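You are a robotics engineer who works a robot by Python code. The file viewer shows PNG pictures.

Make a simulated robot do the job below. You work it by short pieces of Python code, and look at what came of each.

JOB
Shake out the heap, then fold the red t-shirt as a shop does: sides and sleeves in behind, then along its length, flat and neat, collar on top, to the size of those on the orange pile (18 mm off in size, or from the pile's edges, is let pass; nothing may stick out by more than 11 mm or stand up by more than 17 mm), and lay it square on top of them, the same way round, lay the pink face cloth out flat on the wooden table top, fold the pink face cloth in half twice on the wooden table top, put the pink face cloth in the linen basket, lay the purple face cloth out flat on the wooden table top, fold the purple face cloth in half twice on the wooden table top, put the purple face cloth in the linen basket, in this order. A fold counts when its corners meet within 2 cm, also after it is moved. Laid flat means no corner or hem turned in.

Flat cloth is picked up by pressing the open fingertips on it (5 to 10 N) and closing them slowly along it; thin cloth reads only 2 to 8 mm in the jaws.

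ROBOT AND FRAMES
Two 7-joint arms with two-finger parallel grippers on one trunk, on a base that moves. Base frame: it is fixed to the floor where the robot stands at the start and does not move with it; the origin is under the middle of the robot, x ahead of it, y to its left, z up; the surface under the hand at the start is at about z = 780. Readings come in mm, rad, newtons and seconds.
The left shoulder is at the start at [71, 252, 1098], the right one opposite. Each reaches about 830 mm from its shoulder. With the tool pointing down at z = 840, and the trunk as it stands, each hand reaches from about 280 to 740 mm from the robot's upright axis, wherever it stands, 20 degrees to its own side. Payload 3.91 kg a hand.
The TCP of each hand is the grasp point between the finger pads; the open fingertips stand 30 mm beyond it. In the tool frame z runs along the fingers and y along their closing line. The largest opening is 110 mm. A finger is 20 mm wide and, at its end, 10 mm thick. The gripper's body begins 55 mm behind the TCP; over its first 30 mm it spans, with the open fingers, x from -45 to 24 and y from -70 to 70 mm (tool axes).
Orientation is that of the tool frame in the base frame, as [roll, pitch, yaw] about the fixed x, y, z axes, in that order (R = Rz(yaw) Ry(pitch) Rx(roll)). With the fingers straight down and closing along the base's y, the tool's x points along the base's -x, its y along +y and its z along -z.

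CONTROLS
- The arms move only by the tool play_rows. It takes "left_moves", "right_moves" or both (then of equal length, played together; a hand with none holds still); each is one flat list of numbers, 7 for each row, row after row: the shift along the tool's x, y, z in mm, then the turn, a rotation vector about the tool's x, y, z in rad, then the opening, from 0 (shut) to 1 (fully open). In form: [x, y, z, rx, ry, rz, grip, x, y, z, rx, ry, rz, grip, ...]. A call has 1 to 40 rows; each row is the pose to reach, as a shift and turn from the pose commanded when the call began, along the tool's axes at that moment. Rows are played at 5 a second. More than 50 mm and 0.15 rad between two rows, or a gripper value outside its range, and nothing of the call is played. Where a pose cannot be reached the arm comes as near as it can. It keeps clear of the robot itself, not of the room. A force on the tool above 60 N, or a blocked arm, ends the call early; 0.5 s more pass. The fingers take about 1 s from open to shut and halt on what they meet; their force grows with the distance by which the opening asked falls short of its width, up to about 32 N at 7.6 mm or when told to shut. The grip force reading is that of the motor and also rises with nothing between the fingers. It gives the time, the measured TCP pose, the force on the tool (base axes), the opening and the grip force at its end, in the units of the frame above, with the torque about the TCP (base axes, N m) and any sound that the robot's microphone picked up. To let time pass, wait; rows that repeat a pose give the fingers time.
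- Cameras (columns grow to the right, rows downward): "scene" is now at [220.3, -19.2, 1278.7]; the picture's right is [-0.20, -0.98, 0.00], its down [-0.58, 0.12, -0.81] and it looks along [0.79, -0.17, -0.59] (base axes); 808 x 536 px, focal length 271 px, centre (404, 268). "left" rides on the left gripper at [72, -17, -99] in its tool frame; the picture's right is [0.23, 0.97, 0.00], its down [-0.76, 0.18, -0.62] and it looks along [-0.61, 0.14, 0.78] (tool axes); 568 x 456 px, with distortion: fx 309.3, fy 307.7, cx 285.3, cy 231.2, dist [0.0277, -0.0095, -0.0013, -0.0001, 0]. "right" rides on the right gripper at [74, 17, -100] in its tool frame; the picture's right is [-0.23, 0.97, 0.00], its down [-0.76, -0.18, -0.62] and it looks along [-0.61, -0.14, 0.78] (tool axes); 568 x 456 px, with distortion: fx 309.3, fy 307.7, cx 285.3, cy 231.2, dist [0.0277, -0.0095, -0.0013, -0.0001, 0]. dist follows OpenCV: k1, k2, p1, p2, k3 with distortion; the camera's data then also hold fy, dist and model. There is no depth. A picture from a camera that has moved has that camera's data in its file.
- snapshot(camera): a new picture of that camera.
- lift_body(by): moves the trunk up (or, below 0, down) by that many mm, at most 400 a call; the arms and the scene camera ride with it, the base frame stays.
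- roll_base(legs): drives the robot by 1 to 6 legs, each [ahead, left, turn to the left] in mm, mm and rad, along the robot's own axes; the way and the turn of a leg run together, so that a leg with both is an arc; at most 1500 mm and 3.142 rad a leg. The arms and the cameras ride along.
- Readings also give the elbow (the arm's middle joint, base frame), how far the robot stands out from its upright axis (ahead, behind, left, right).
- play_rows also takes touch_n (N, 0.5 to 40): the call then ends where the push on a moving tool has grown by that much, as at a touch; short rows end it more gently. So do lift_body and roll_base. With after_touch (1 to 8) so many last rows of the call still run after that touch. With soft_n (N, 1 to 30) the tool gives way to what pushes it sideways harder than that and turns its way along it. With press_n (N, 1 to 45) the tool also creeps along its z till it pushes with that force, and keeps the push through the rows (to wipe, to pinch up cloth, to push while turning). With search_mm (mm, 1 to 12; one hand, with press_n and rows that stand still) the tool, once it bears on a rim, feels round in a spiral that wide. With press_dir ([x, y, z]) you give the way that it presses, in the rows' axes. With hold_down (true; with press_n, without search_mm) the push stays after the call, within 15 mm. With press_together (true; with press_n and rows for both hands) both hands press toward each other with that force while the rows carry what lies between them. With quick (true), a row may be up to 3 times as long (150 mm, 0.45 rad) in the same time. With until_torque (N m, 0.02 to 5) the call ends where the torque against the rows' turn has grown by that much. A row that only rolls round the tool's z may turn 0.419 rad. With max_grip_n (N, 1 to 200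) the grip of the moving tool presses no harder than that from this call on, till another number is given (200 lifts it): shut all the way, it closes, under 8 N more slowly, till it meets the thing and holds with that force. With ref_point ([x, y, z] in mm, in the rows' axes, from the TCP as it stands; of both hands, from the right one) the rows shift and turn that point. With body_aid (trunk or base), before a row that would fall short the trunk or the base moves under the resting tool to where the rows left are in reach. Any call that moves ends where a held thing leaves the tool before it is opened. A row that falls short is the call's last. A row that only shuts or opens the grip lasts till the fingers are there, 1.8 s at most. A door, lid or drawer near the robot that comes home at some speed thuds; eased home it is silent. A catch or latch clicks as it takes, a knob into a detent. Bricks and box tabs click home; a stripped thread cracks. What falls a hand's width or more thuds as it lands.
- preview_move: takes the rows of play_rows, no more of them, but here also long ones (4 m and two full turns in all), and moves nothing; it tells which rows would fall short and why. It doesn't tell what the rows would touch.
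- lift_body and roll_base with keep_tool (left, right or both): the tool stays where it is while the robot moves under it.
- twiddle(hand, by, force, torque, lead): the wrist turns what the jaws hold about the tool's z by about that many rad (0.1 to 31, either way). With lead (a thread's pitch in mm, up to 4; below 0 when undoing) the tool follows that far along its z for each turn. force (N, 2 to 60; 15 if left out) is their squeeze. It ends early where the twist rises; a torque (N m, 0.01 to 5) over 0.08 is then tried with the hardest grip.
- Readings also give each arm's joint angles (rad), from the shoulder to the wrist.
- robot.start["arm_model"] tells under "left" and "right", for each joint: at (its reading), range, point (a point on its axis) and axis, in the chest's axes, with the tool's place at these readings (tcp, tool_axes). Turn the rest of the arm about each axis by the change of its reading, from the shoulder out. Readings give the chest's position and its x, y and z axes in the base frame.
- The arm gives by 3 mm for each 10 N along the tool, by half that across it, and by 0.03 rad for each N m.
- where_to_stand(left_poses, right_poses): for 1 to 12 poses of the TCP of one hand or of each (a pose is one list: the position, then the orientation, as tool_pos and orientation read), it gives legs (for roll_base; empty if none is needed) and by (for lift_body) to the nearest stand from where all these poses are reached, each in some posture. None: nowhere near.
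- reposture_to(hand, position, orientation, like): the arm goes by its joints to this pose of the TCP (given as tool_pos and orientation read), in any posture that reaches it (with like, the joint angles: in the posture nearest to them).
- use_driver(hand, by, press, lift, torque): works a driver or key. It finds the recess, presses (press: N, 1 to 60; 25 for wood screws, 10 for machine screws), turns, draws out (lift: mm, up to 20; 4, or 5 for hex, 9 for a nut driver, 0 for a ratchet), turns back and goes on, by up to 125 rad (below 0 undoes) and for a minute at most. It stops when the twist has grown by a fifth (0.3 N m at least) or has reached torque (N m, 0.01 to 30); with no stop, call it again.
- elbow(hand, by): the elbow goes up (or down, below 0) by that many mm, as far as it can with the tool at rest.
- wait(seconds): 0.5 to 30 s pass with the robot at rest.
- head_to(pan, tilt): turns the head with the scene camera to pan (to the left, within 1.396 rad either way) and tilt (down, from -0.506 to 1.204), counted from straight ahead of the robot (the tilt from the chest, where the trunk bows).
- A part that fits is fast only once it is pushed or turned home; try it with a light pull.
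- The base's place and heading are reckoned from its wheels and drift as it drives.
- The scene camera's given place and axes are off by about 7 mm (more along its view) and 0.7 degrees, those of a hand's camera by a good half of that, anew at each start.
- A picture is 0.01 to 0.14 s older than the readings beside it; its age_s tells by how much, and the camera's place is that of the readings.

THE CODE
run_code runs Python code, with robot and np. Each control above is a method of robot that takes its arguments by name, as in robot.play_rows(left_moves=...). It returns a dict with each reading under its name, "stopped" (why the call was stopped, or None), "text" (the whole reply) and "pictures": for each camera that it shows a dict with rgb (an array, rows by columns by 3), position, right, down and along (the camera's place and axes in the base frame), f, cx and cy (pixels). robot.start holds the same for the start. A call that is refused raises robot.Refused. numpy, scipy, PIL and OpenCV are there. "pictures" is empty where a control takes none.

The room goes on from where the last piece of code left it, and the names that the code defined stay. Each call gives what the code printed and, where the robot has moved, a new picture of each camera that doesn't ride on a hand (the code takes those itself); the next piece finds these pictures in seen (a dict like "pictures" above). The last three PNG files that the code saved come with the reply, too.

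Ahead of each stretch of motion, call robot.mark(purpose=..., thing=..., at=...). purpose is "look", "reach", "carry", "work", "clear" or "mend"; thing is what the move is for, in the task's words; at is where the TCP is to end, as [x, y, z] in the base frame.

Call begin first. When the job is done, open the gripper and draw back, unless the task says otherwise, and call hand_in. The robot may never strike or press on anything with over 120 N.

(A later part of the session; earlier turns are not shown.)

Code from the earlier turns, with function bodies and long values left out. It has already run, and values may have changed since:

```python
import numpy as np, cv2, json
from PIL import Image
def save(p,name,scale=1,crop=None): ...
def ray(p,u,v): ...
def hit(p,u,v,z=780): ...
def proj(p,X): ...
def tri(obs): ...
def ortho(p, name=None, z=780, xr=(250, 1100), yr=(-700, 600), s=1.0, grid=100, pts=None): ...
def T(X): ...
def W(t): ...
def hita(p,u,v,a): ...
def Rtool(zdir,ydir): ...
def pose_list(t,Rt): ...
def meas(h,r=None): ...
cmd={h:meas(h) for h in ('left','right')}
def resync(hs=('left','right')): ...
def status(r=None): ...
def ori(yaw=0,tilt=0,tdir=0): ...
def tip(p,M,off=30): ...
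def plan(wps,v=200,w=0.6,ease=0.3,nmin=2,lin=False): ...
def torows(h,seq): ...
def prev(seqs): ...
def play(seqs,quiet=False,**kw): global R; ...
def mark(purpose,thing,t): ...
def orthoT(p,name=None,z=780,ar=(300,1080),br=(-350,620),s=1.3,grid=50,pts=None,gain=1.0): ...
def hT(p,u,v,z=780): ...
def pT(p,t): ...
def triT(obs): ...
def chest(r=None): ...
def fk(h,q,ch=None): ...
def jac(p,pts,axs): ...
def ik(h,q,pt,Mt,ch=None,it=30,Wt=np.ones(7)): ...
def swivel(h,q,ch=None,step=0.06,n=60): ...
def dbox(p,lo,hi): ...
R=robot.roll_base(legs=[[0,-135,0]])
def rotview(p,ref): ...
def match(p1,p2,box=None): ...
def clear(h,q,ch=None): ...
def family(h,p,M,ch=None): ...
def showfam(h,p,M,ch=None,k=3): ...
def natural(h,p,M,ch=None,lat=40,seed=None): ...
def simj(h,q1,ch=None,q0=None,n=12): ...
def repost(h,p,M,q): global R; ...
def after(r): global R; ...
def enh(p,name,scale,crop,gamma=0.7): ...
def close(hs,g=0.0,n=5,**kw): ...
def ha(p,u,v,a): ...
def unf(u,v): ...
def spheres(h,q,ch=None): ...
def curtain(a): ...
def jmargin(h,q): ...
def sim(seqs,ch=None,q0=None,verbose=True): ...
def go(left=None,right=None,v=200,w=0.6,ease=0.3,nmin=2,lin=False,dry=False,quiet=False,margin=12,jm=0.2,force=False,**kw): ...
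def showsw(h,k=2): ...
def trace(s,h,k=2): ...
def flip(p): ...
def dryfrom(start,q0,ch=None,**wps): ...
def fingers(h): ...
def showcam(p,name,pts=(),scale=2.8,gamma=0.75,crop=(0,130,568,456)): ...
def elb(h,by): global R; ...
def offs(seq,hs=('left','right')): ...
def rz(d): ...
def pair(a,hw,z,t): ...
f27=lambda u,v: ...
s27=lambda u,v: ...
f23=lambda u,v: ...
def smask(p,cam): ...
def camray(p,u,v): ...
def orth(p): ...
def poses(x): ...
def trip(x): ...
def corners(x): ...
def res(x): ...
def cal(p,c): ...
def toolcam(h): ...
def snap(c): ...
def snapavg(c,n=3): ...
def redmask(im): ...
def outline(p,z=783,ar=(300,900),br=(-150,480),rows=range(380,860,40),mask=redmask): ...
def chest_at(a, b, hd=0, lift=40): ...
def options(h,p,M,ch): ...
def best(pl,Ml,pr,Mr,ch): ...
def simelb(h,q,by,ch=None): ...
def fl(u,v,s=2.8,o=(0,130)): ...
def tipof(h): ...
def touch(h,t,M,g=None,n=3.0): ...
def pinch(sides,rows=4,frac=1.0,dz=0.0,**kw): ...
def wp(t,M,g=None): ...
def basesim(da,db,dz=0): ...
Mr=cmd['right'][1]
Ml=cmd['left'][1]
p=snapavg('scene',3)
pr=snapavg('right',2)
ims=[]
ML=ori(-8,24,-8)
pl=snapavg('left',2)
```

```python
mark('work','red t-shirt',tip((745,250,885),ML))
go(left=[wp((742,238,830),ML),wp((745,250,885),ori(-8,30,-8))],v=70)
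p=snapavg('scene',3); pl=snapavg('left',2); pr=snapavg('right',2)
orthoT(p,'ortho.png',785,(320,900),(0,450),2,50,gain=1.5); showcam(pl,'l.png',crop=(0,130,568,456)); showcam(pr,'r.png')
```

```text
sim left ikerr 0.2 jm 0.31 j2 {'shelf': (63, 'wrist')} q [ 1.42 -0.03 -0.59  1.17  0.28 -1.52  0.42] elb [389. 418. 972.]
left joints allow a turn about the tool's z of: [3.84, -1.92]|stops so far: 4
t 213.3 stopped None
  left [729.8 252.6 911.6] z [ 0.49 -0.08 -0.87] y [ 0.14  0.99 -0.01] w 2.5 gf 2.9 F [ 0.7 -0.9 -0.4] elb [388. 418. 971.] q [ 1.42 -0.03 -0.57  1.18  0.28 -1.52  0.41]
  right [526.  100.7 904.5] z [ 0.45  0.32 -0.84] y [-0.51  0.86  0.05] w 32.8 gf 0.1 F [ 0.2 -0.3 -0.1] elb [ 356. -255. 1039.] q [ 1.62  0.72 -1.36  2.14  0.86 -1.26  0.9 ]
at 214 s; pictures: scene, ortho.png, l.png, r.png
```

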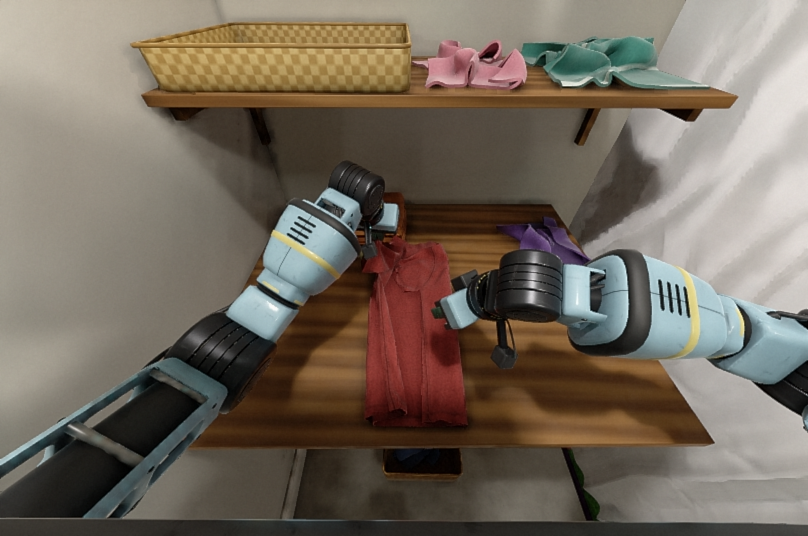

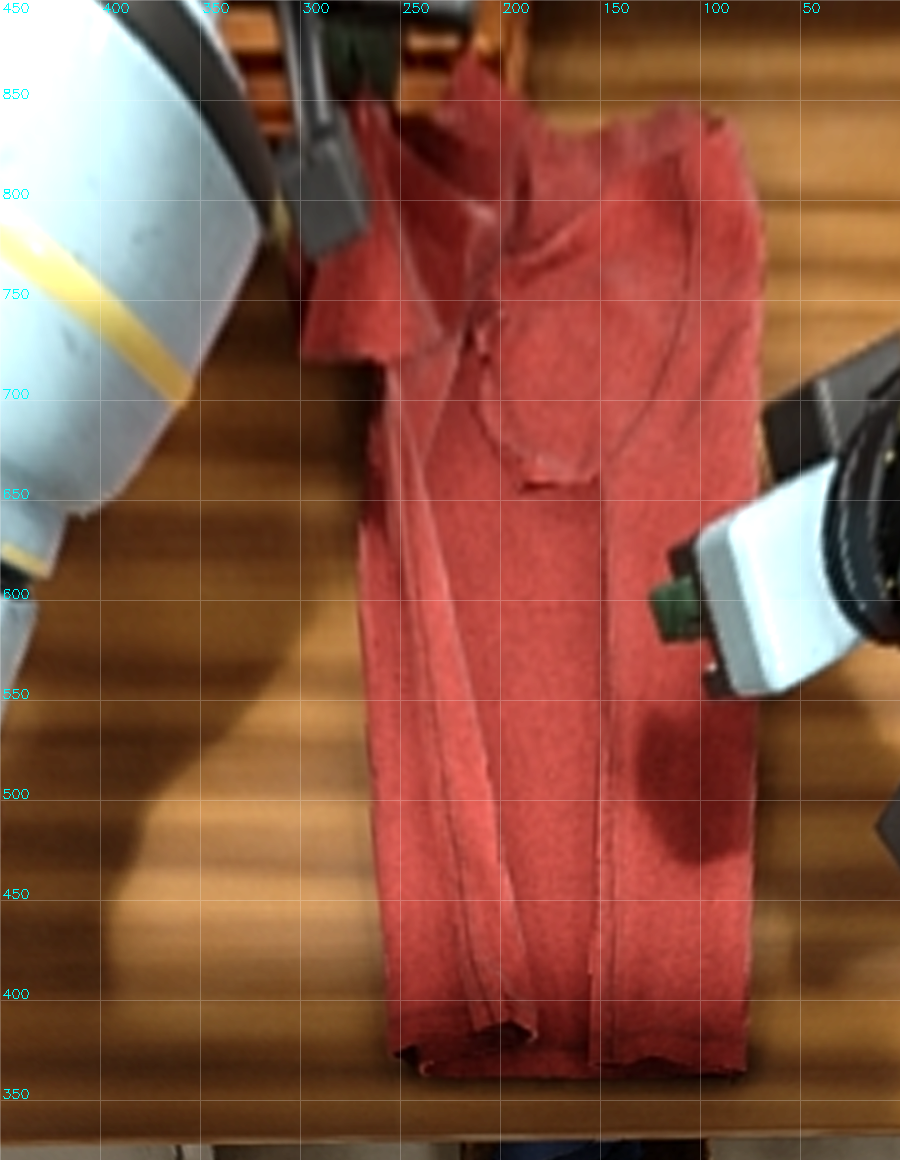

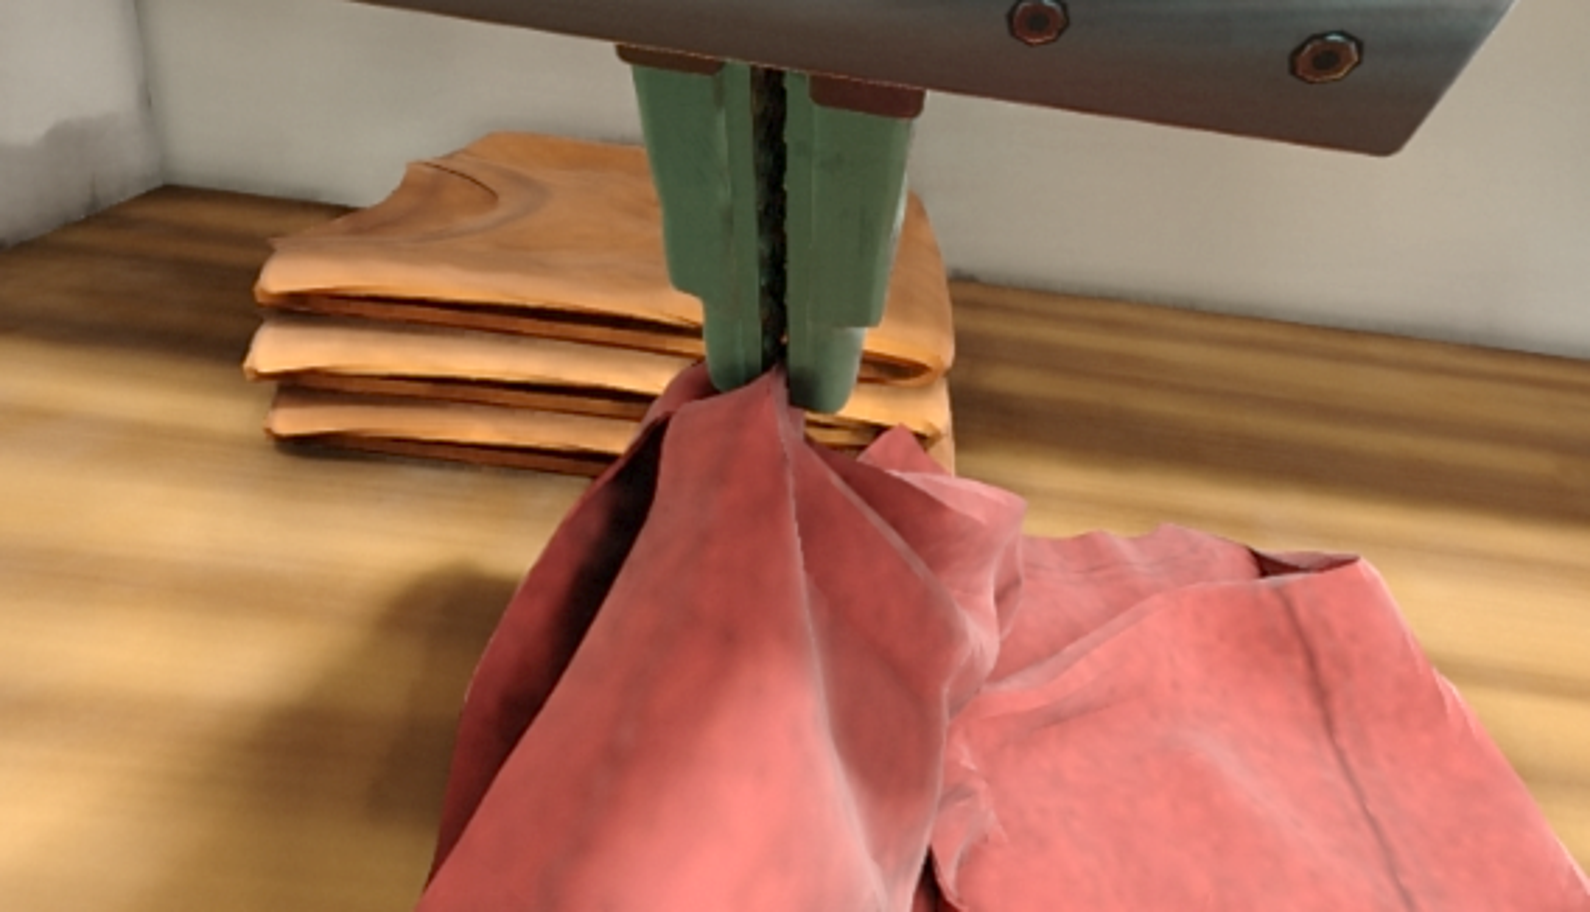

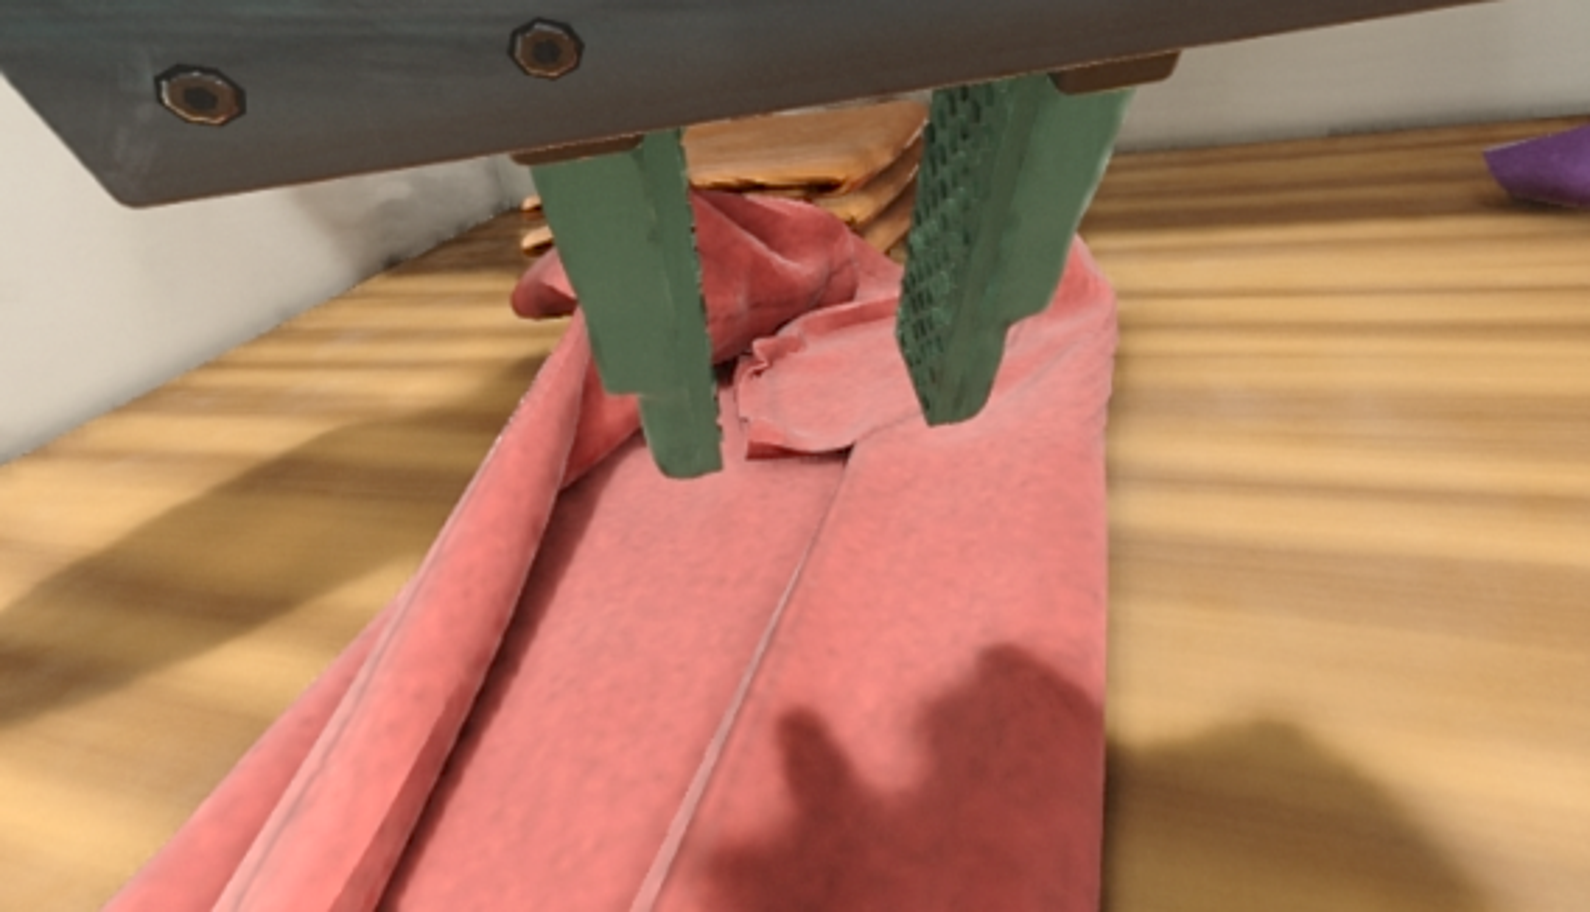

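```python
q0={h:np.array(R[h+'_joint angles']) for h in ('left','right')}
for Mend in (ori(0,30,-30),ori(10,32,-25),ori(-10,30,-40)):
    st,q=dryfrom(dict(cmd),q0,left=[wp((738,290,880),ori(-8,30,-8)),wp((722,240,895),ori(-5,30,-15)),wp((715,180,868),ori(0,30,-25)),wp((713,138,812),Mend)])
MR=ori(10,15,10)
st,q=dryfrom(dict(cmd),q0,right=[wp((450,170,860),ori(20,22,25),0.3),wp((402,215,825),MR,0.3),wp((402,215,794),MR,0.3)])
```

```text
sim left ikerr 0.0 jm 0.19 j2 {'wall': (74, 'elbow'), 'shelf': (66, 'wrist')} q [ 1.32 -0.22 -0.56  1.    0.26 -1.31  0.6 ] elb [362. 358. 950.]
--
  sim left ikerr 0.0 jm 0.17 j2 {'wall': (74, 'elbow'), 'shelf': (66, 'wrist')} q [ 1.28 -0.23 -0.54  1.05  0.17 -1.3   0.78] elb [354. 354. 941.]
--
  sim left ikerr 0.0 jm 0.21 j2 {'wall': (74, 'elbow'), 'shelf': (66, 'wrist')} q [ 1.34 -0.19 -0.55  0.98  0.38 -1.3   0.4 ] elb [368. 367. 954.]
--
  sim right ikerr 0.0 jm 0.21 j6 {} q [ 1.48  0.21 -1.53  2.05  0.79 -1.75  1.57] elb [388. -98. 969.]
--
at 214 s; pictures: none, as the robot has not moved
```

```python
MR=ori(10,12,10)
mark('reach','red t-shirt',tip((408,215,794),MR))
go(right=[wp((455,170,860),ori(20,22,25),0.3),wp((408,212,830),MR,0.3)],v=160,jm=0.19)
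pr=snapavg('right',2); showcam(pr,'r.png',[(400,215,790),(400,200,790),(400,230,790)])
orthoT(pr,'o.png',793,(340,480),(140,300),5,10)
```

```text
sim right ikerr 0.0 jm 0.21 j6 {} q [ 1.54  0.2  -1.45  2.06  0.93 -1.8   1.56] elb [399. -97. 987.]
right joints allow a turn about the tool's z of: [1.571, -4.887]|stops so far: 4
t 215.7 stopped None
  left [729.8 252.6 911.4] z [ 0.49 -0.08 -0.87] y [ 0.14  0.99 -0.01] w 2.5 gf 3.2 F [ 0.5 -0.9 -0.3] elb [388. 418. 971.] q [ 1.42 -0.03 -0.57  1.18  0.28 -1.52  0.41]
  right [400.5 211.  859. ] z [ 0.21  0.04 -0.98] y [-0.17  0.98 -0.  ] w 32.8 gf 0.1 F [0.1 0.  0.1] elb [402. -98. 994.] q [ 1.56  0.21 -1.48  2.06  0.94 -1.78  1.58]
at 216 s; pictures: scene, r.png, o.png
```

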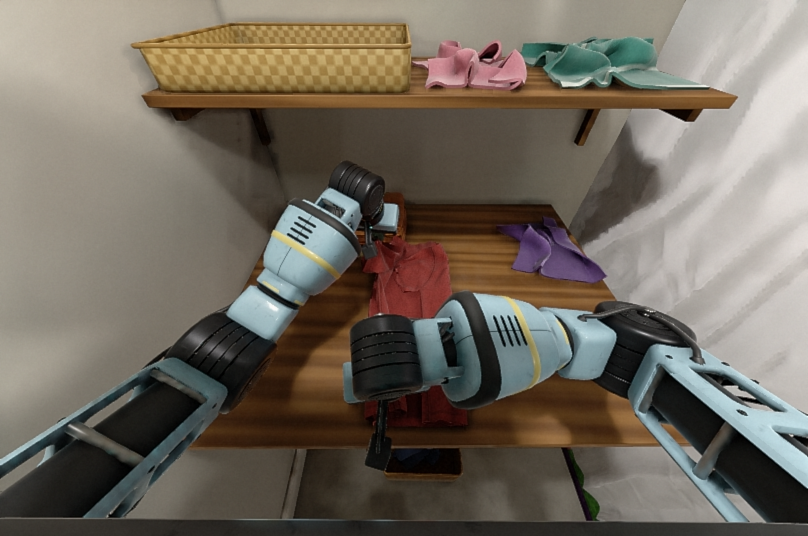

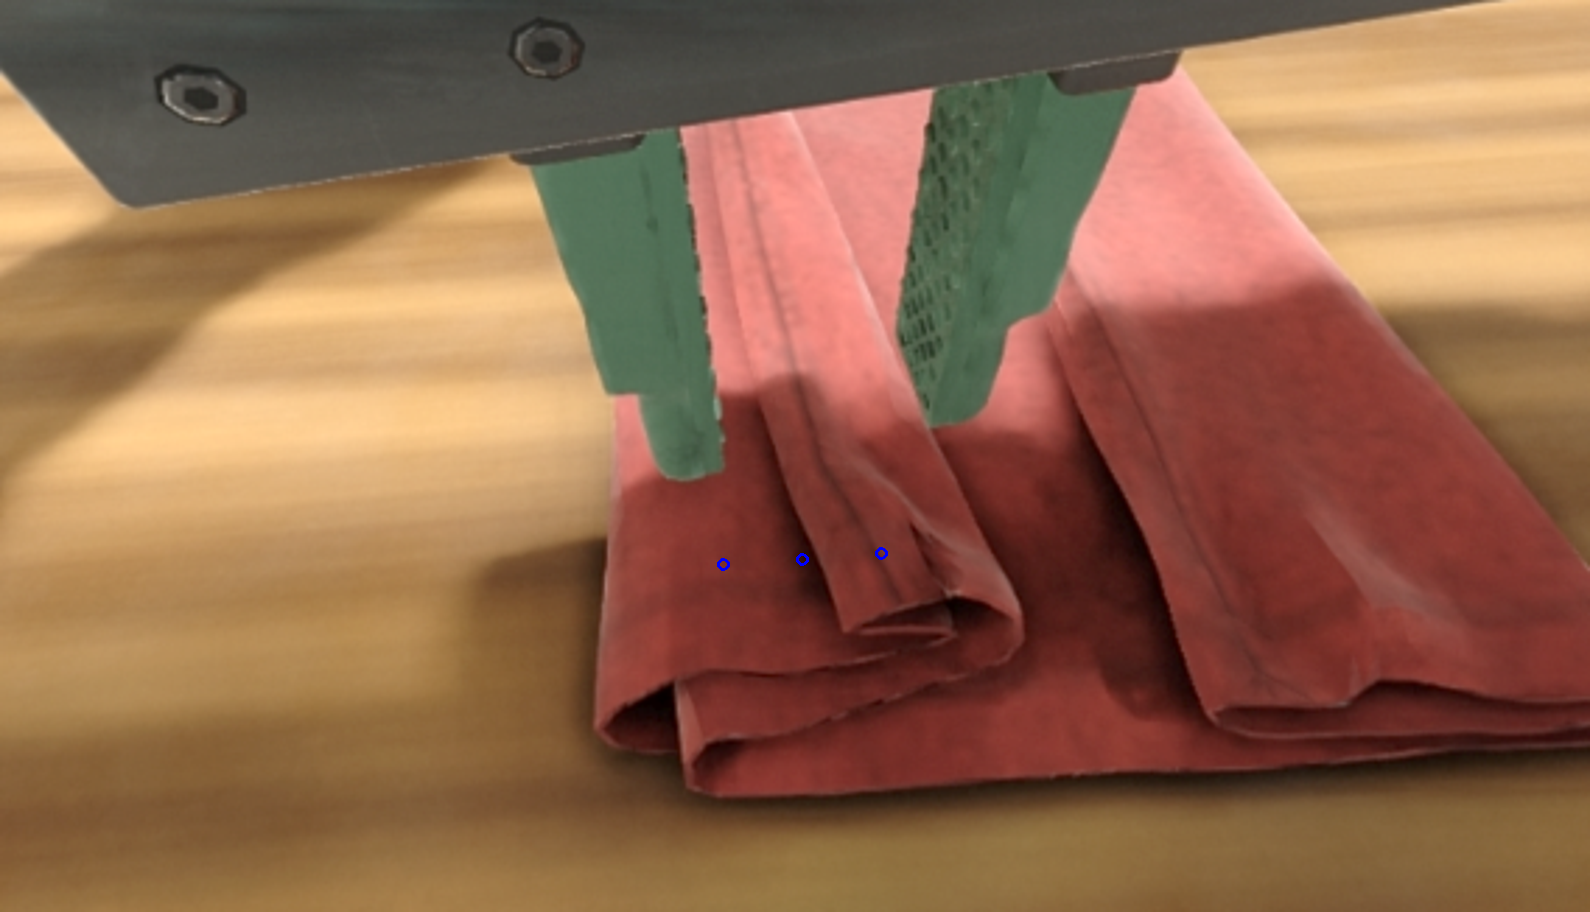

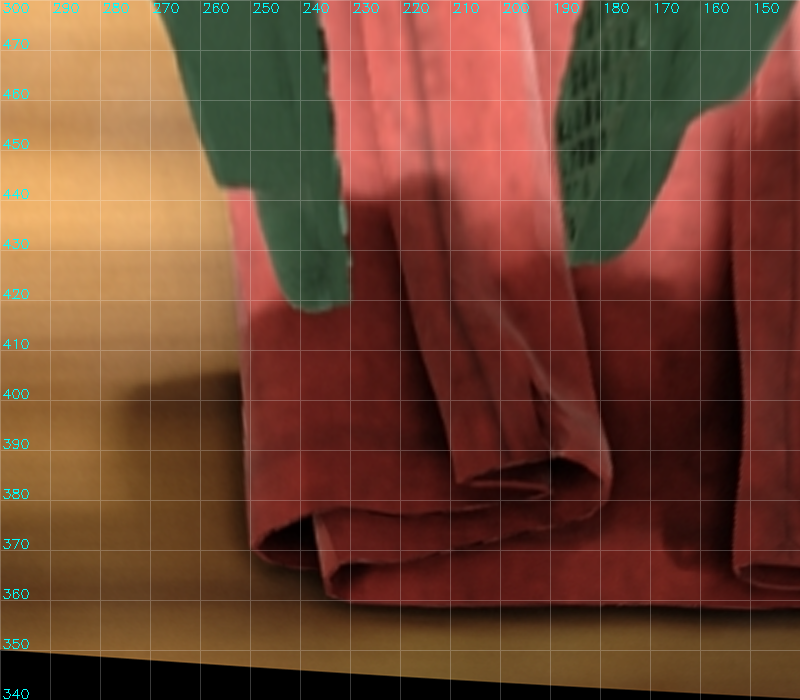

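```python
MR=ori(14,12,14)
go(right=[wp((404,210,793),MR,0.28)],v=60,quiet=True,jm=0.15)
pinch({'right':-1},rows=3,frac=0.9)
pr=snapavg('right',2); showcam(pr,'r.png')
```

```text
right joints allow a turn about the tool's z of: [1.92, -4.887]|stops so far: 4
right joints allow a turn about the tool's z of: [1.92, -5.061]|stops so far: 4
t 218.8 stopped None
  left [729.8 252.8 911.4] z [ 0.49 -0.08 -0.87] y [ 0.14  0.99 -0.01] w 2.5 gf 3.7 F [ 0.4 -0.8 -0.4] elb [388. 418. 971.] q [ 1.42 -0.03 -0.57  1.18  0.28 -1.52  0.41]
  right [400.  196.6 821.8] z [ 0.21  0.06 -0.98] y [-0.24  0.97  0.  ] w 2.5 gf 13.3 F [0.1 0.3 0.4] elb [ 390. -120.  980.] q [ 1.51  0.27 -1.54  2.06  0.86 -1.69  1.48]
at 219 s; pictures: scene, r.png
```

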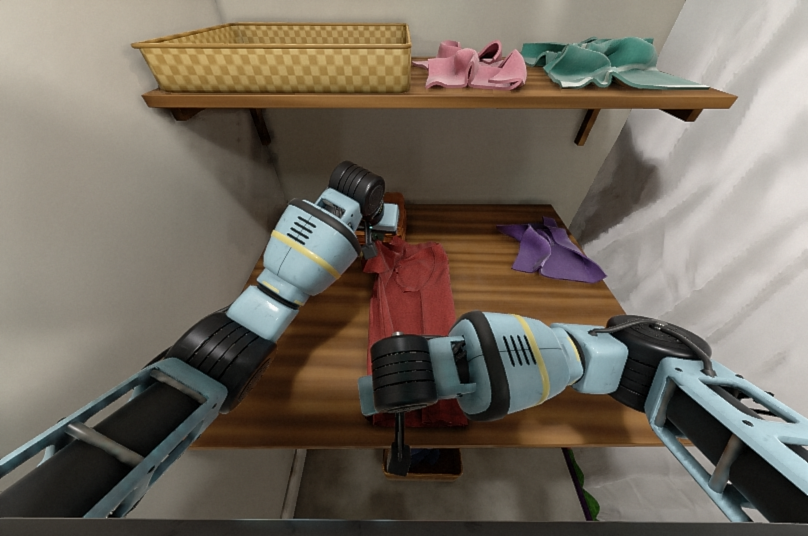

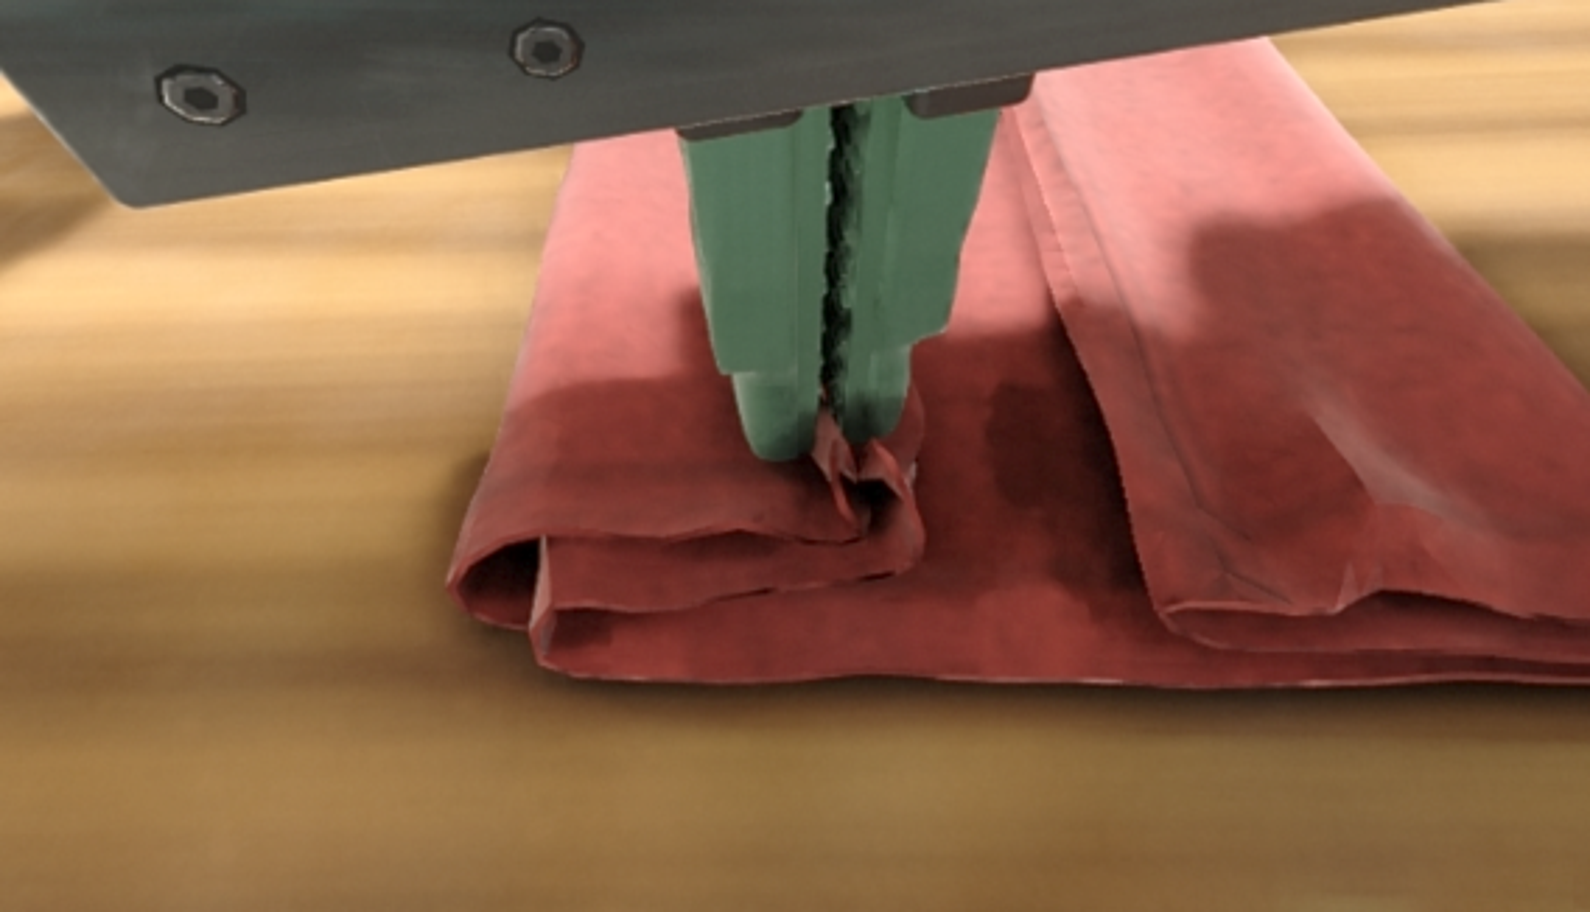

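```python
mark('work','red t-shirt',(395,195,840))
go(right=[wp((404,240,845),ori(14,14,35)),wp((400,232,846),ori(10,17,55)),wp((398,212,832),ori(5,20,70)),wp((397,203,814),ori(2,24,80))],
   left=[wp((738,290,878),ori(-8,30,-8)),wp((724,240,892),ori(-8,30,-20)),wp((716,192,868),ori(-9,30,-30)),wp((714,165,835),ori(-10,30,-38))],v=90)
p=snapavg('scene',3); pl=snapavg('left',2); pr=snapavg('right',2)
orthoT(p,'ortho.png',785,(320,900),(0,450),2,50,gain=1.5); showcam(pl,'l.png',crop=(0,130,568,456)); showcam(pr,'r.png')
```

```text
sim left ikerr 0.2 jm 0.27 j2 {'wall': (74, 'elbow'), 'shelf': (64, 'wrist')} q [ 1.33 -0.14 -0.53  1.09  0.39 -1.39  0.4 ] elb [369. 385. 951.]
  sim right ikerr 0.3 jm 0.28 j6 {} q [ 1.35  0.48 -1.31  2.17  0.96 -1.41  1.51] elb [ 350. -186.  953.]
  arm-arm 62
left joints allow a turn about the tool's z of: [3.84, -1.396]|right joints allow a turn about the tool's z of: [2.094, -5.934]|stops so far: 4
t 222.1 stopped None
  left [701.9 173.8 861.8] z [ 0.4  -0.31 -0.86] y [ 0.22  0.95 -0.24] w 2.5 gf 3.1 F [ 0.5 -0.6 -0.4] elb [370. 386. 950.] q [ 1.33 -0.13 -0.54  1.1   0.39 -1.38  0.41]
  right [394.7 190.7 839.7] z [ 0.07  0.4  -0.91] y [-0.05  0.92  0.4 ] w 2.5 gf 13.2 F [ 0.7 -0.2  0.2] elb [ 350. -187.  952.] q [ 1.35  0.48 -1.32  2.18  0.95 -1.4   1.52]
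at 222 s; pictures: scene, ortho.png, l.png, r.png
```

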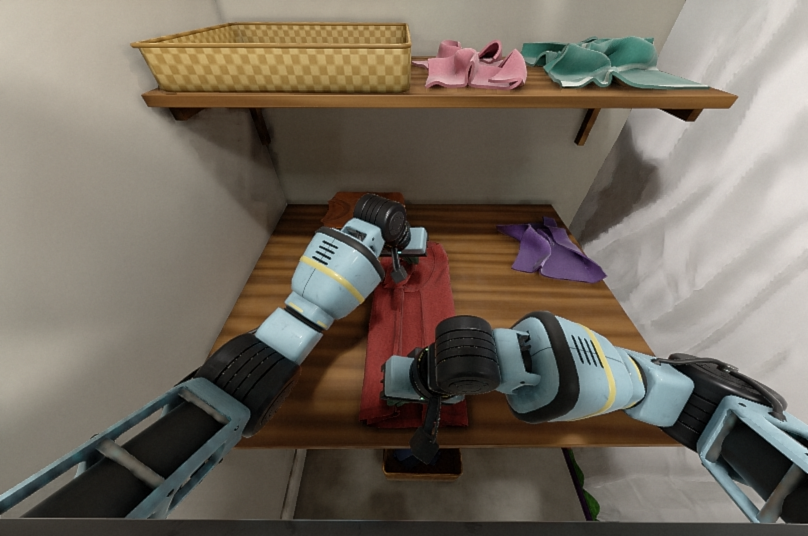

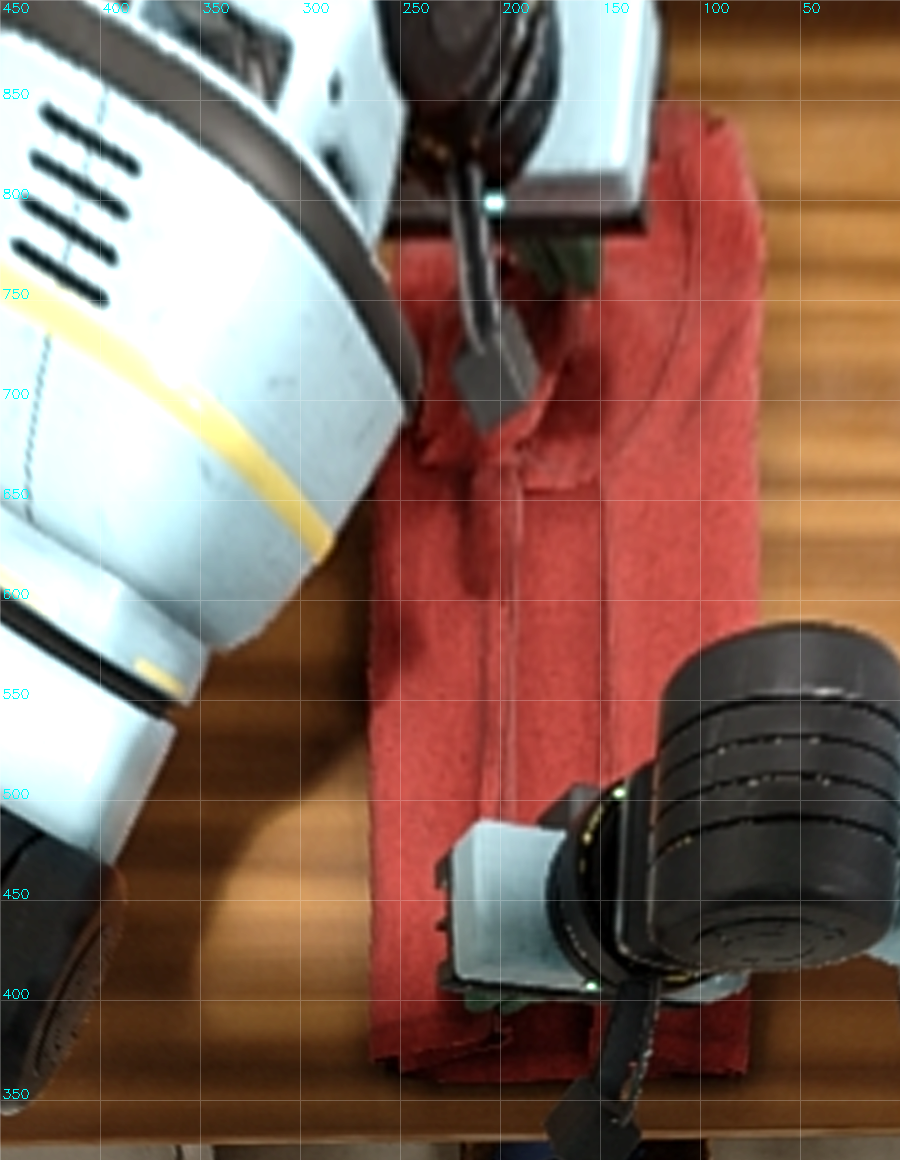

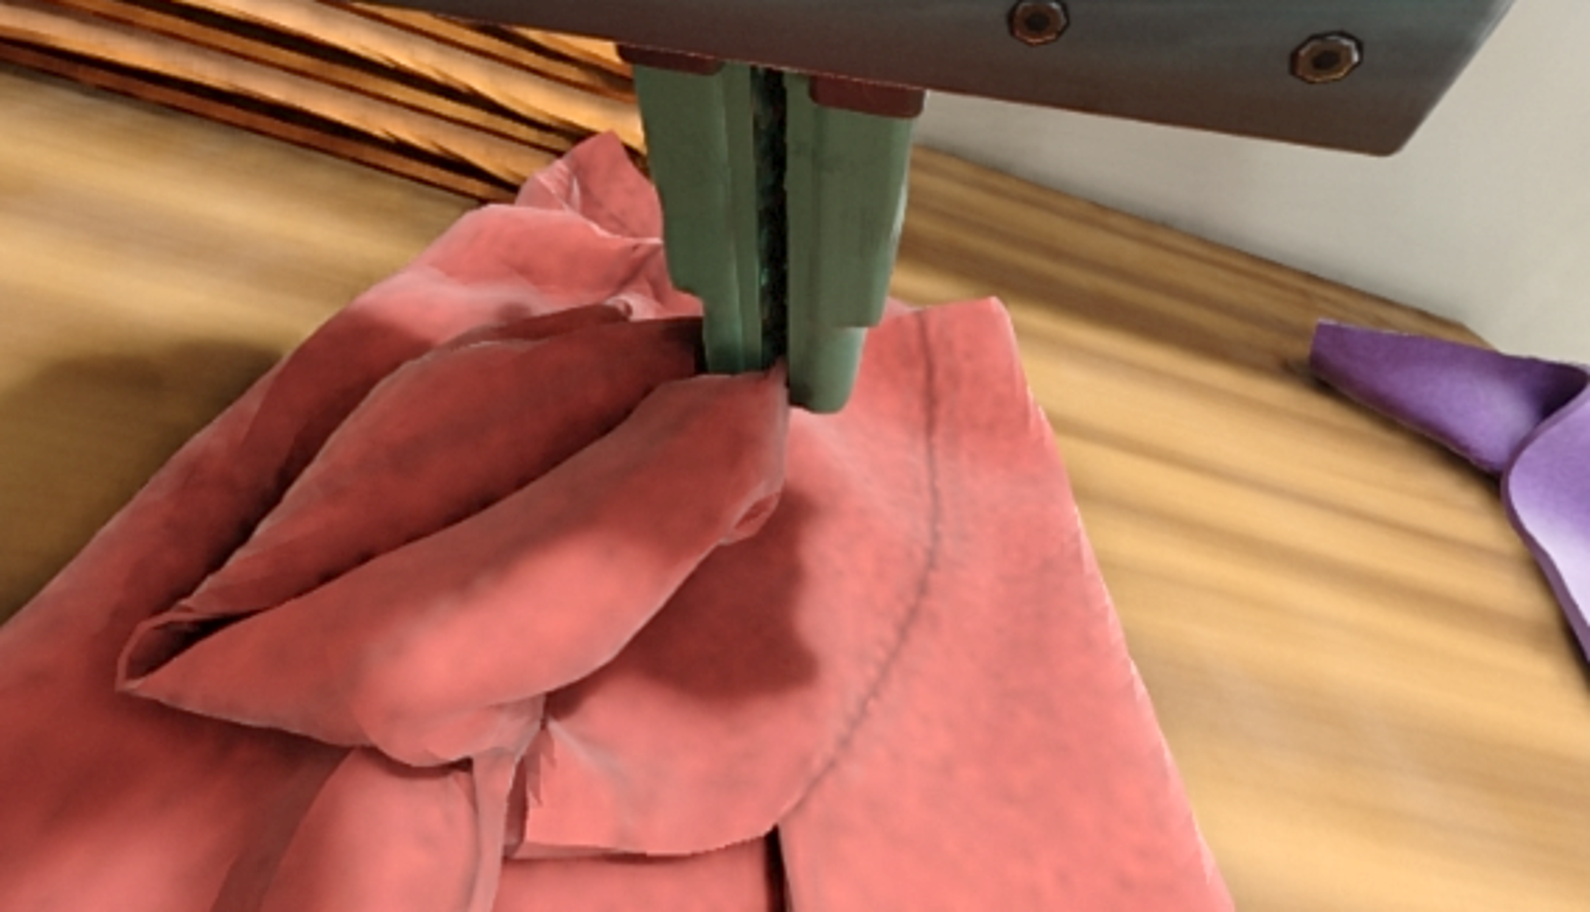

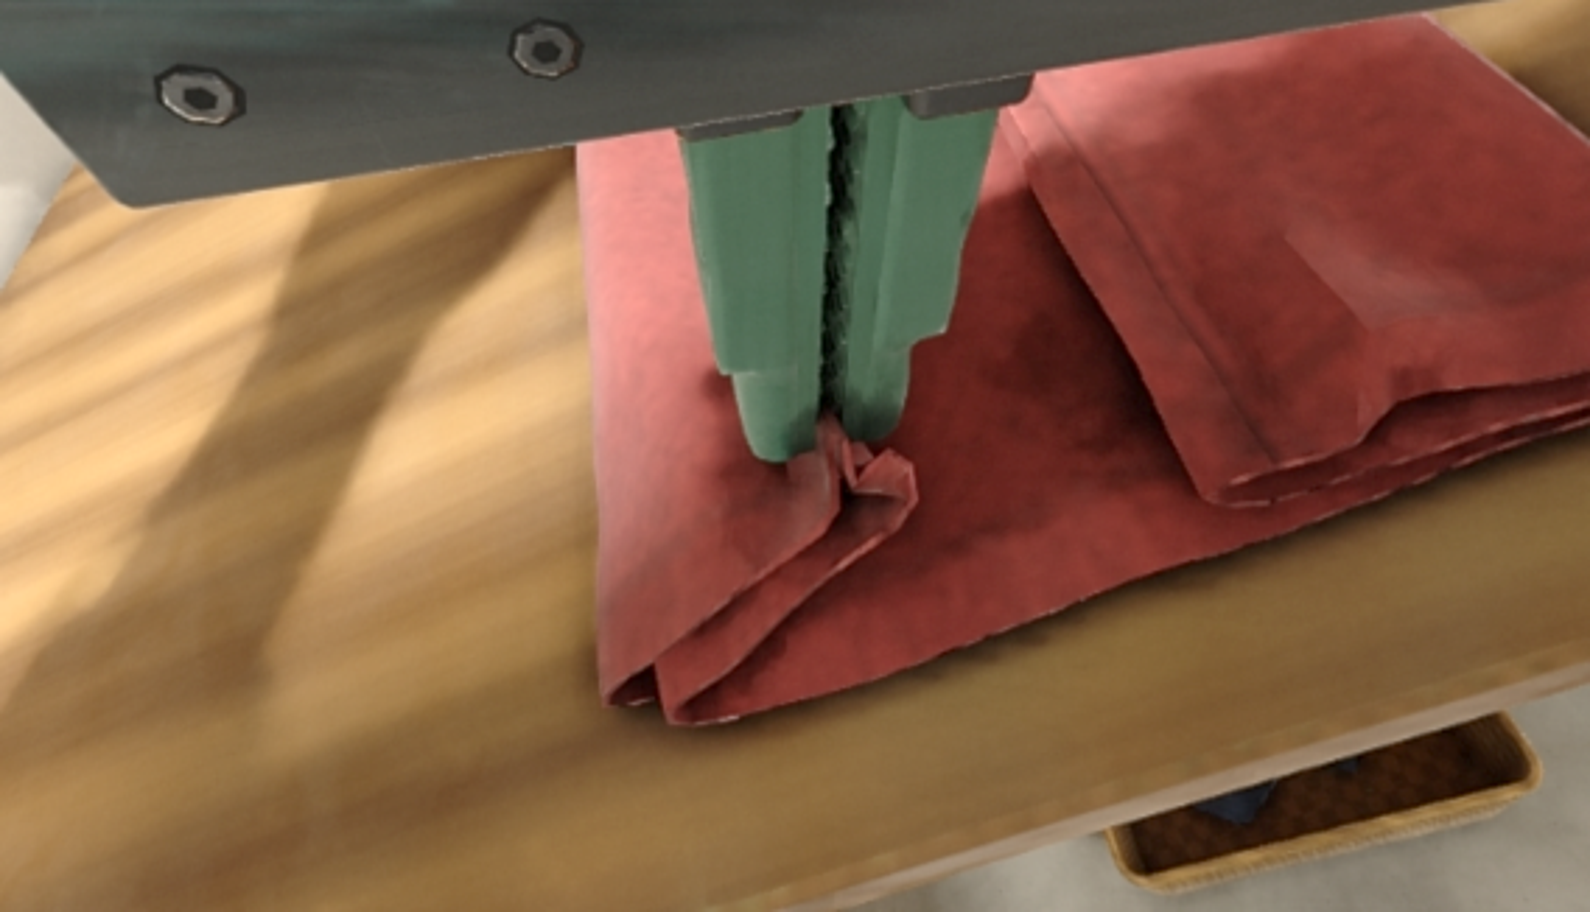

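```python
mark('work','red t-shirt',(394,180,824))
go(right=[wp((396,193,798),ori(0,28,84))],left=[wp((712,138,812),ori(-10,30,-42))],v=50,jm=0.18)
p=snapavg('scene',3); pl=snapavg('left',2); pr=snapavg('right',2)
orthoT(p,'ortho.png',785,(320,900),(0,450),2,50,gain=1.5); showcam(pl,'l.png',crop=(0,130,568,456))
orthoT(pl,'o.png',790,(620,880),(60,320),4,20,gain=1.2)
```

```text
sim left ikerr 0.2 jm 0.22 j2 {} q [ 1.34 -0.19 -0.55  0.98  0.4  -1.3   0.39] elb [369. 368. 955.]
  sim right ikerr 0.2 jm 0.44 j4 {'table': (66, 'body')} q [ 1.28  0.55 -1.3   2.17  0.96 -1.29  1.47] elb [ 330. -210.  945.]
  arm-arm 65
left joints allow a turn about the tool's z of: [3.665, -1.047]|right joints allow a turn about the tool's z of: [2.269, -5.934]|stops so far: 4
t 223.6 stopped None
  left [699.9 147.3 839. ] z [ 0.37 -0.34 -0.86] y [ 0.23  0.94 -0.26] w 2.5 gf 2.9 F [ 0.6 -0.5 -0.2] elb [367. 368. 954.] q [ 1.34 -0.18 -0.55  0.98  0.4  -1.3   0.39]
  right [394.2 179.3 823.9] z [ 0.06  0.47 -0.88] y [-0.02  0.88  0.47] w 2.5 gf 13.0 F [0.4 0.  0.5] elb [ 331. -211.  948.] q [ 1.29  0.56 -1.31  2.17  0.96 -1.28  1.48]
at 224 s; pictures: scene, ortho.png, l.png, o.png
```

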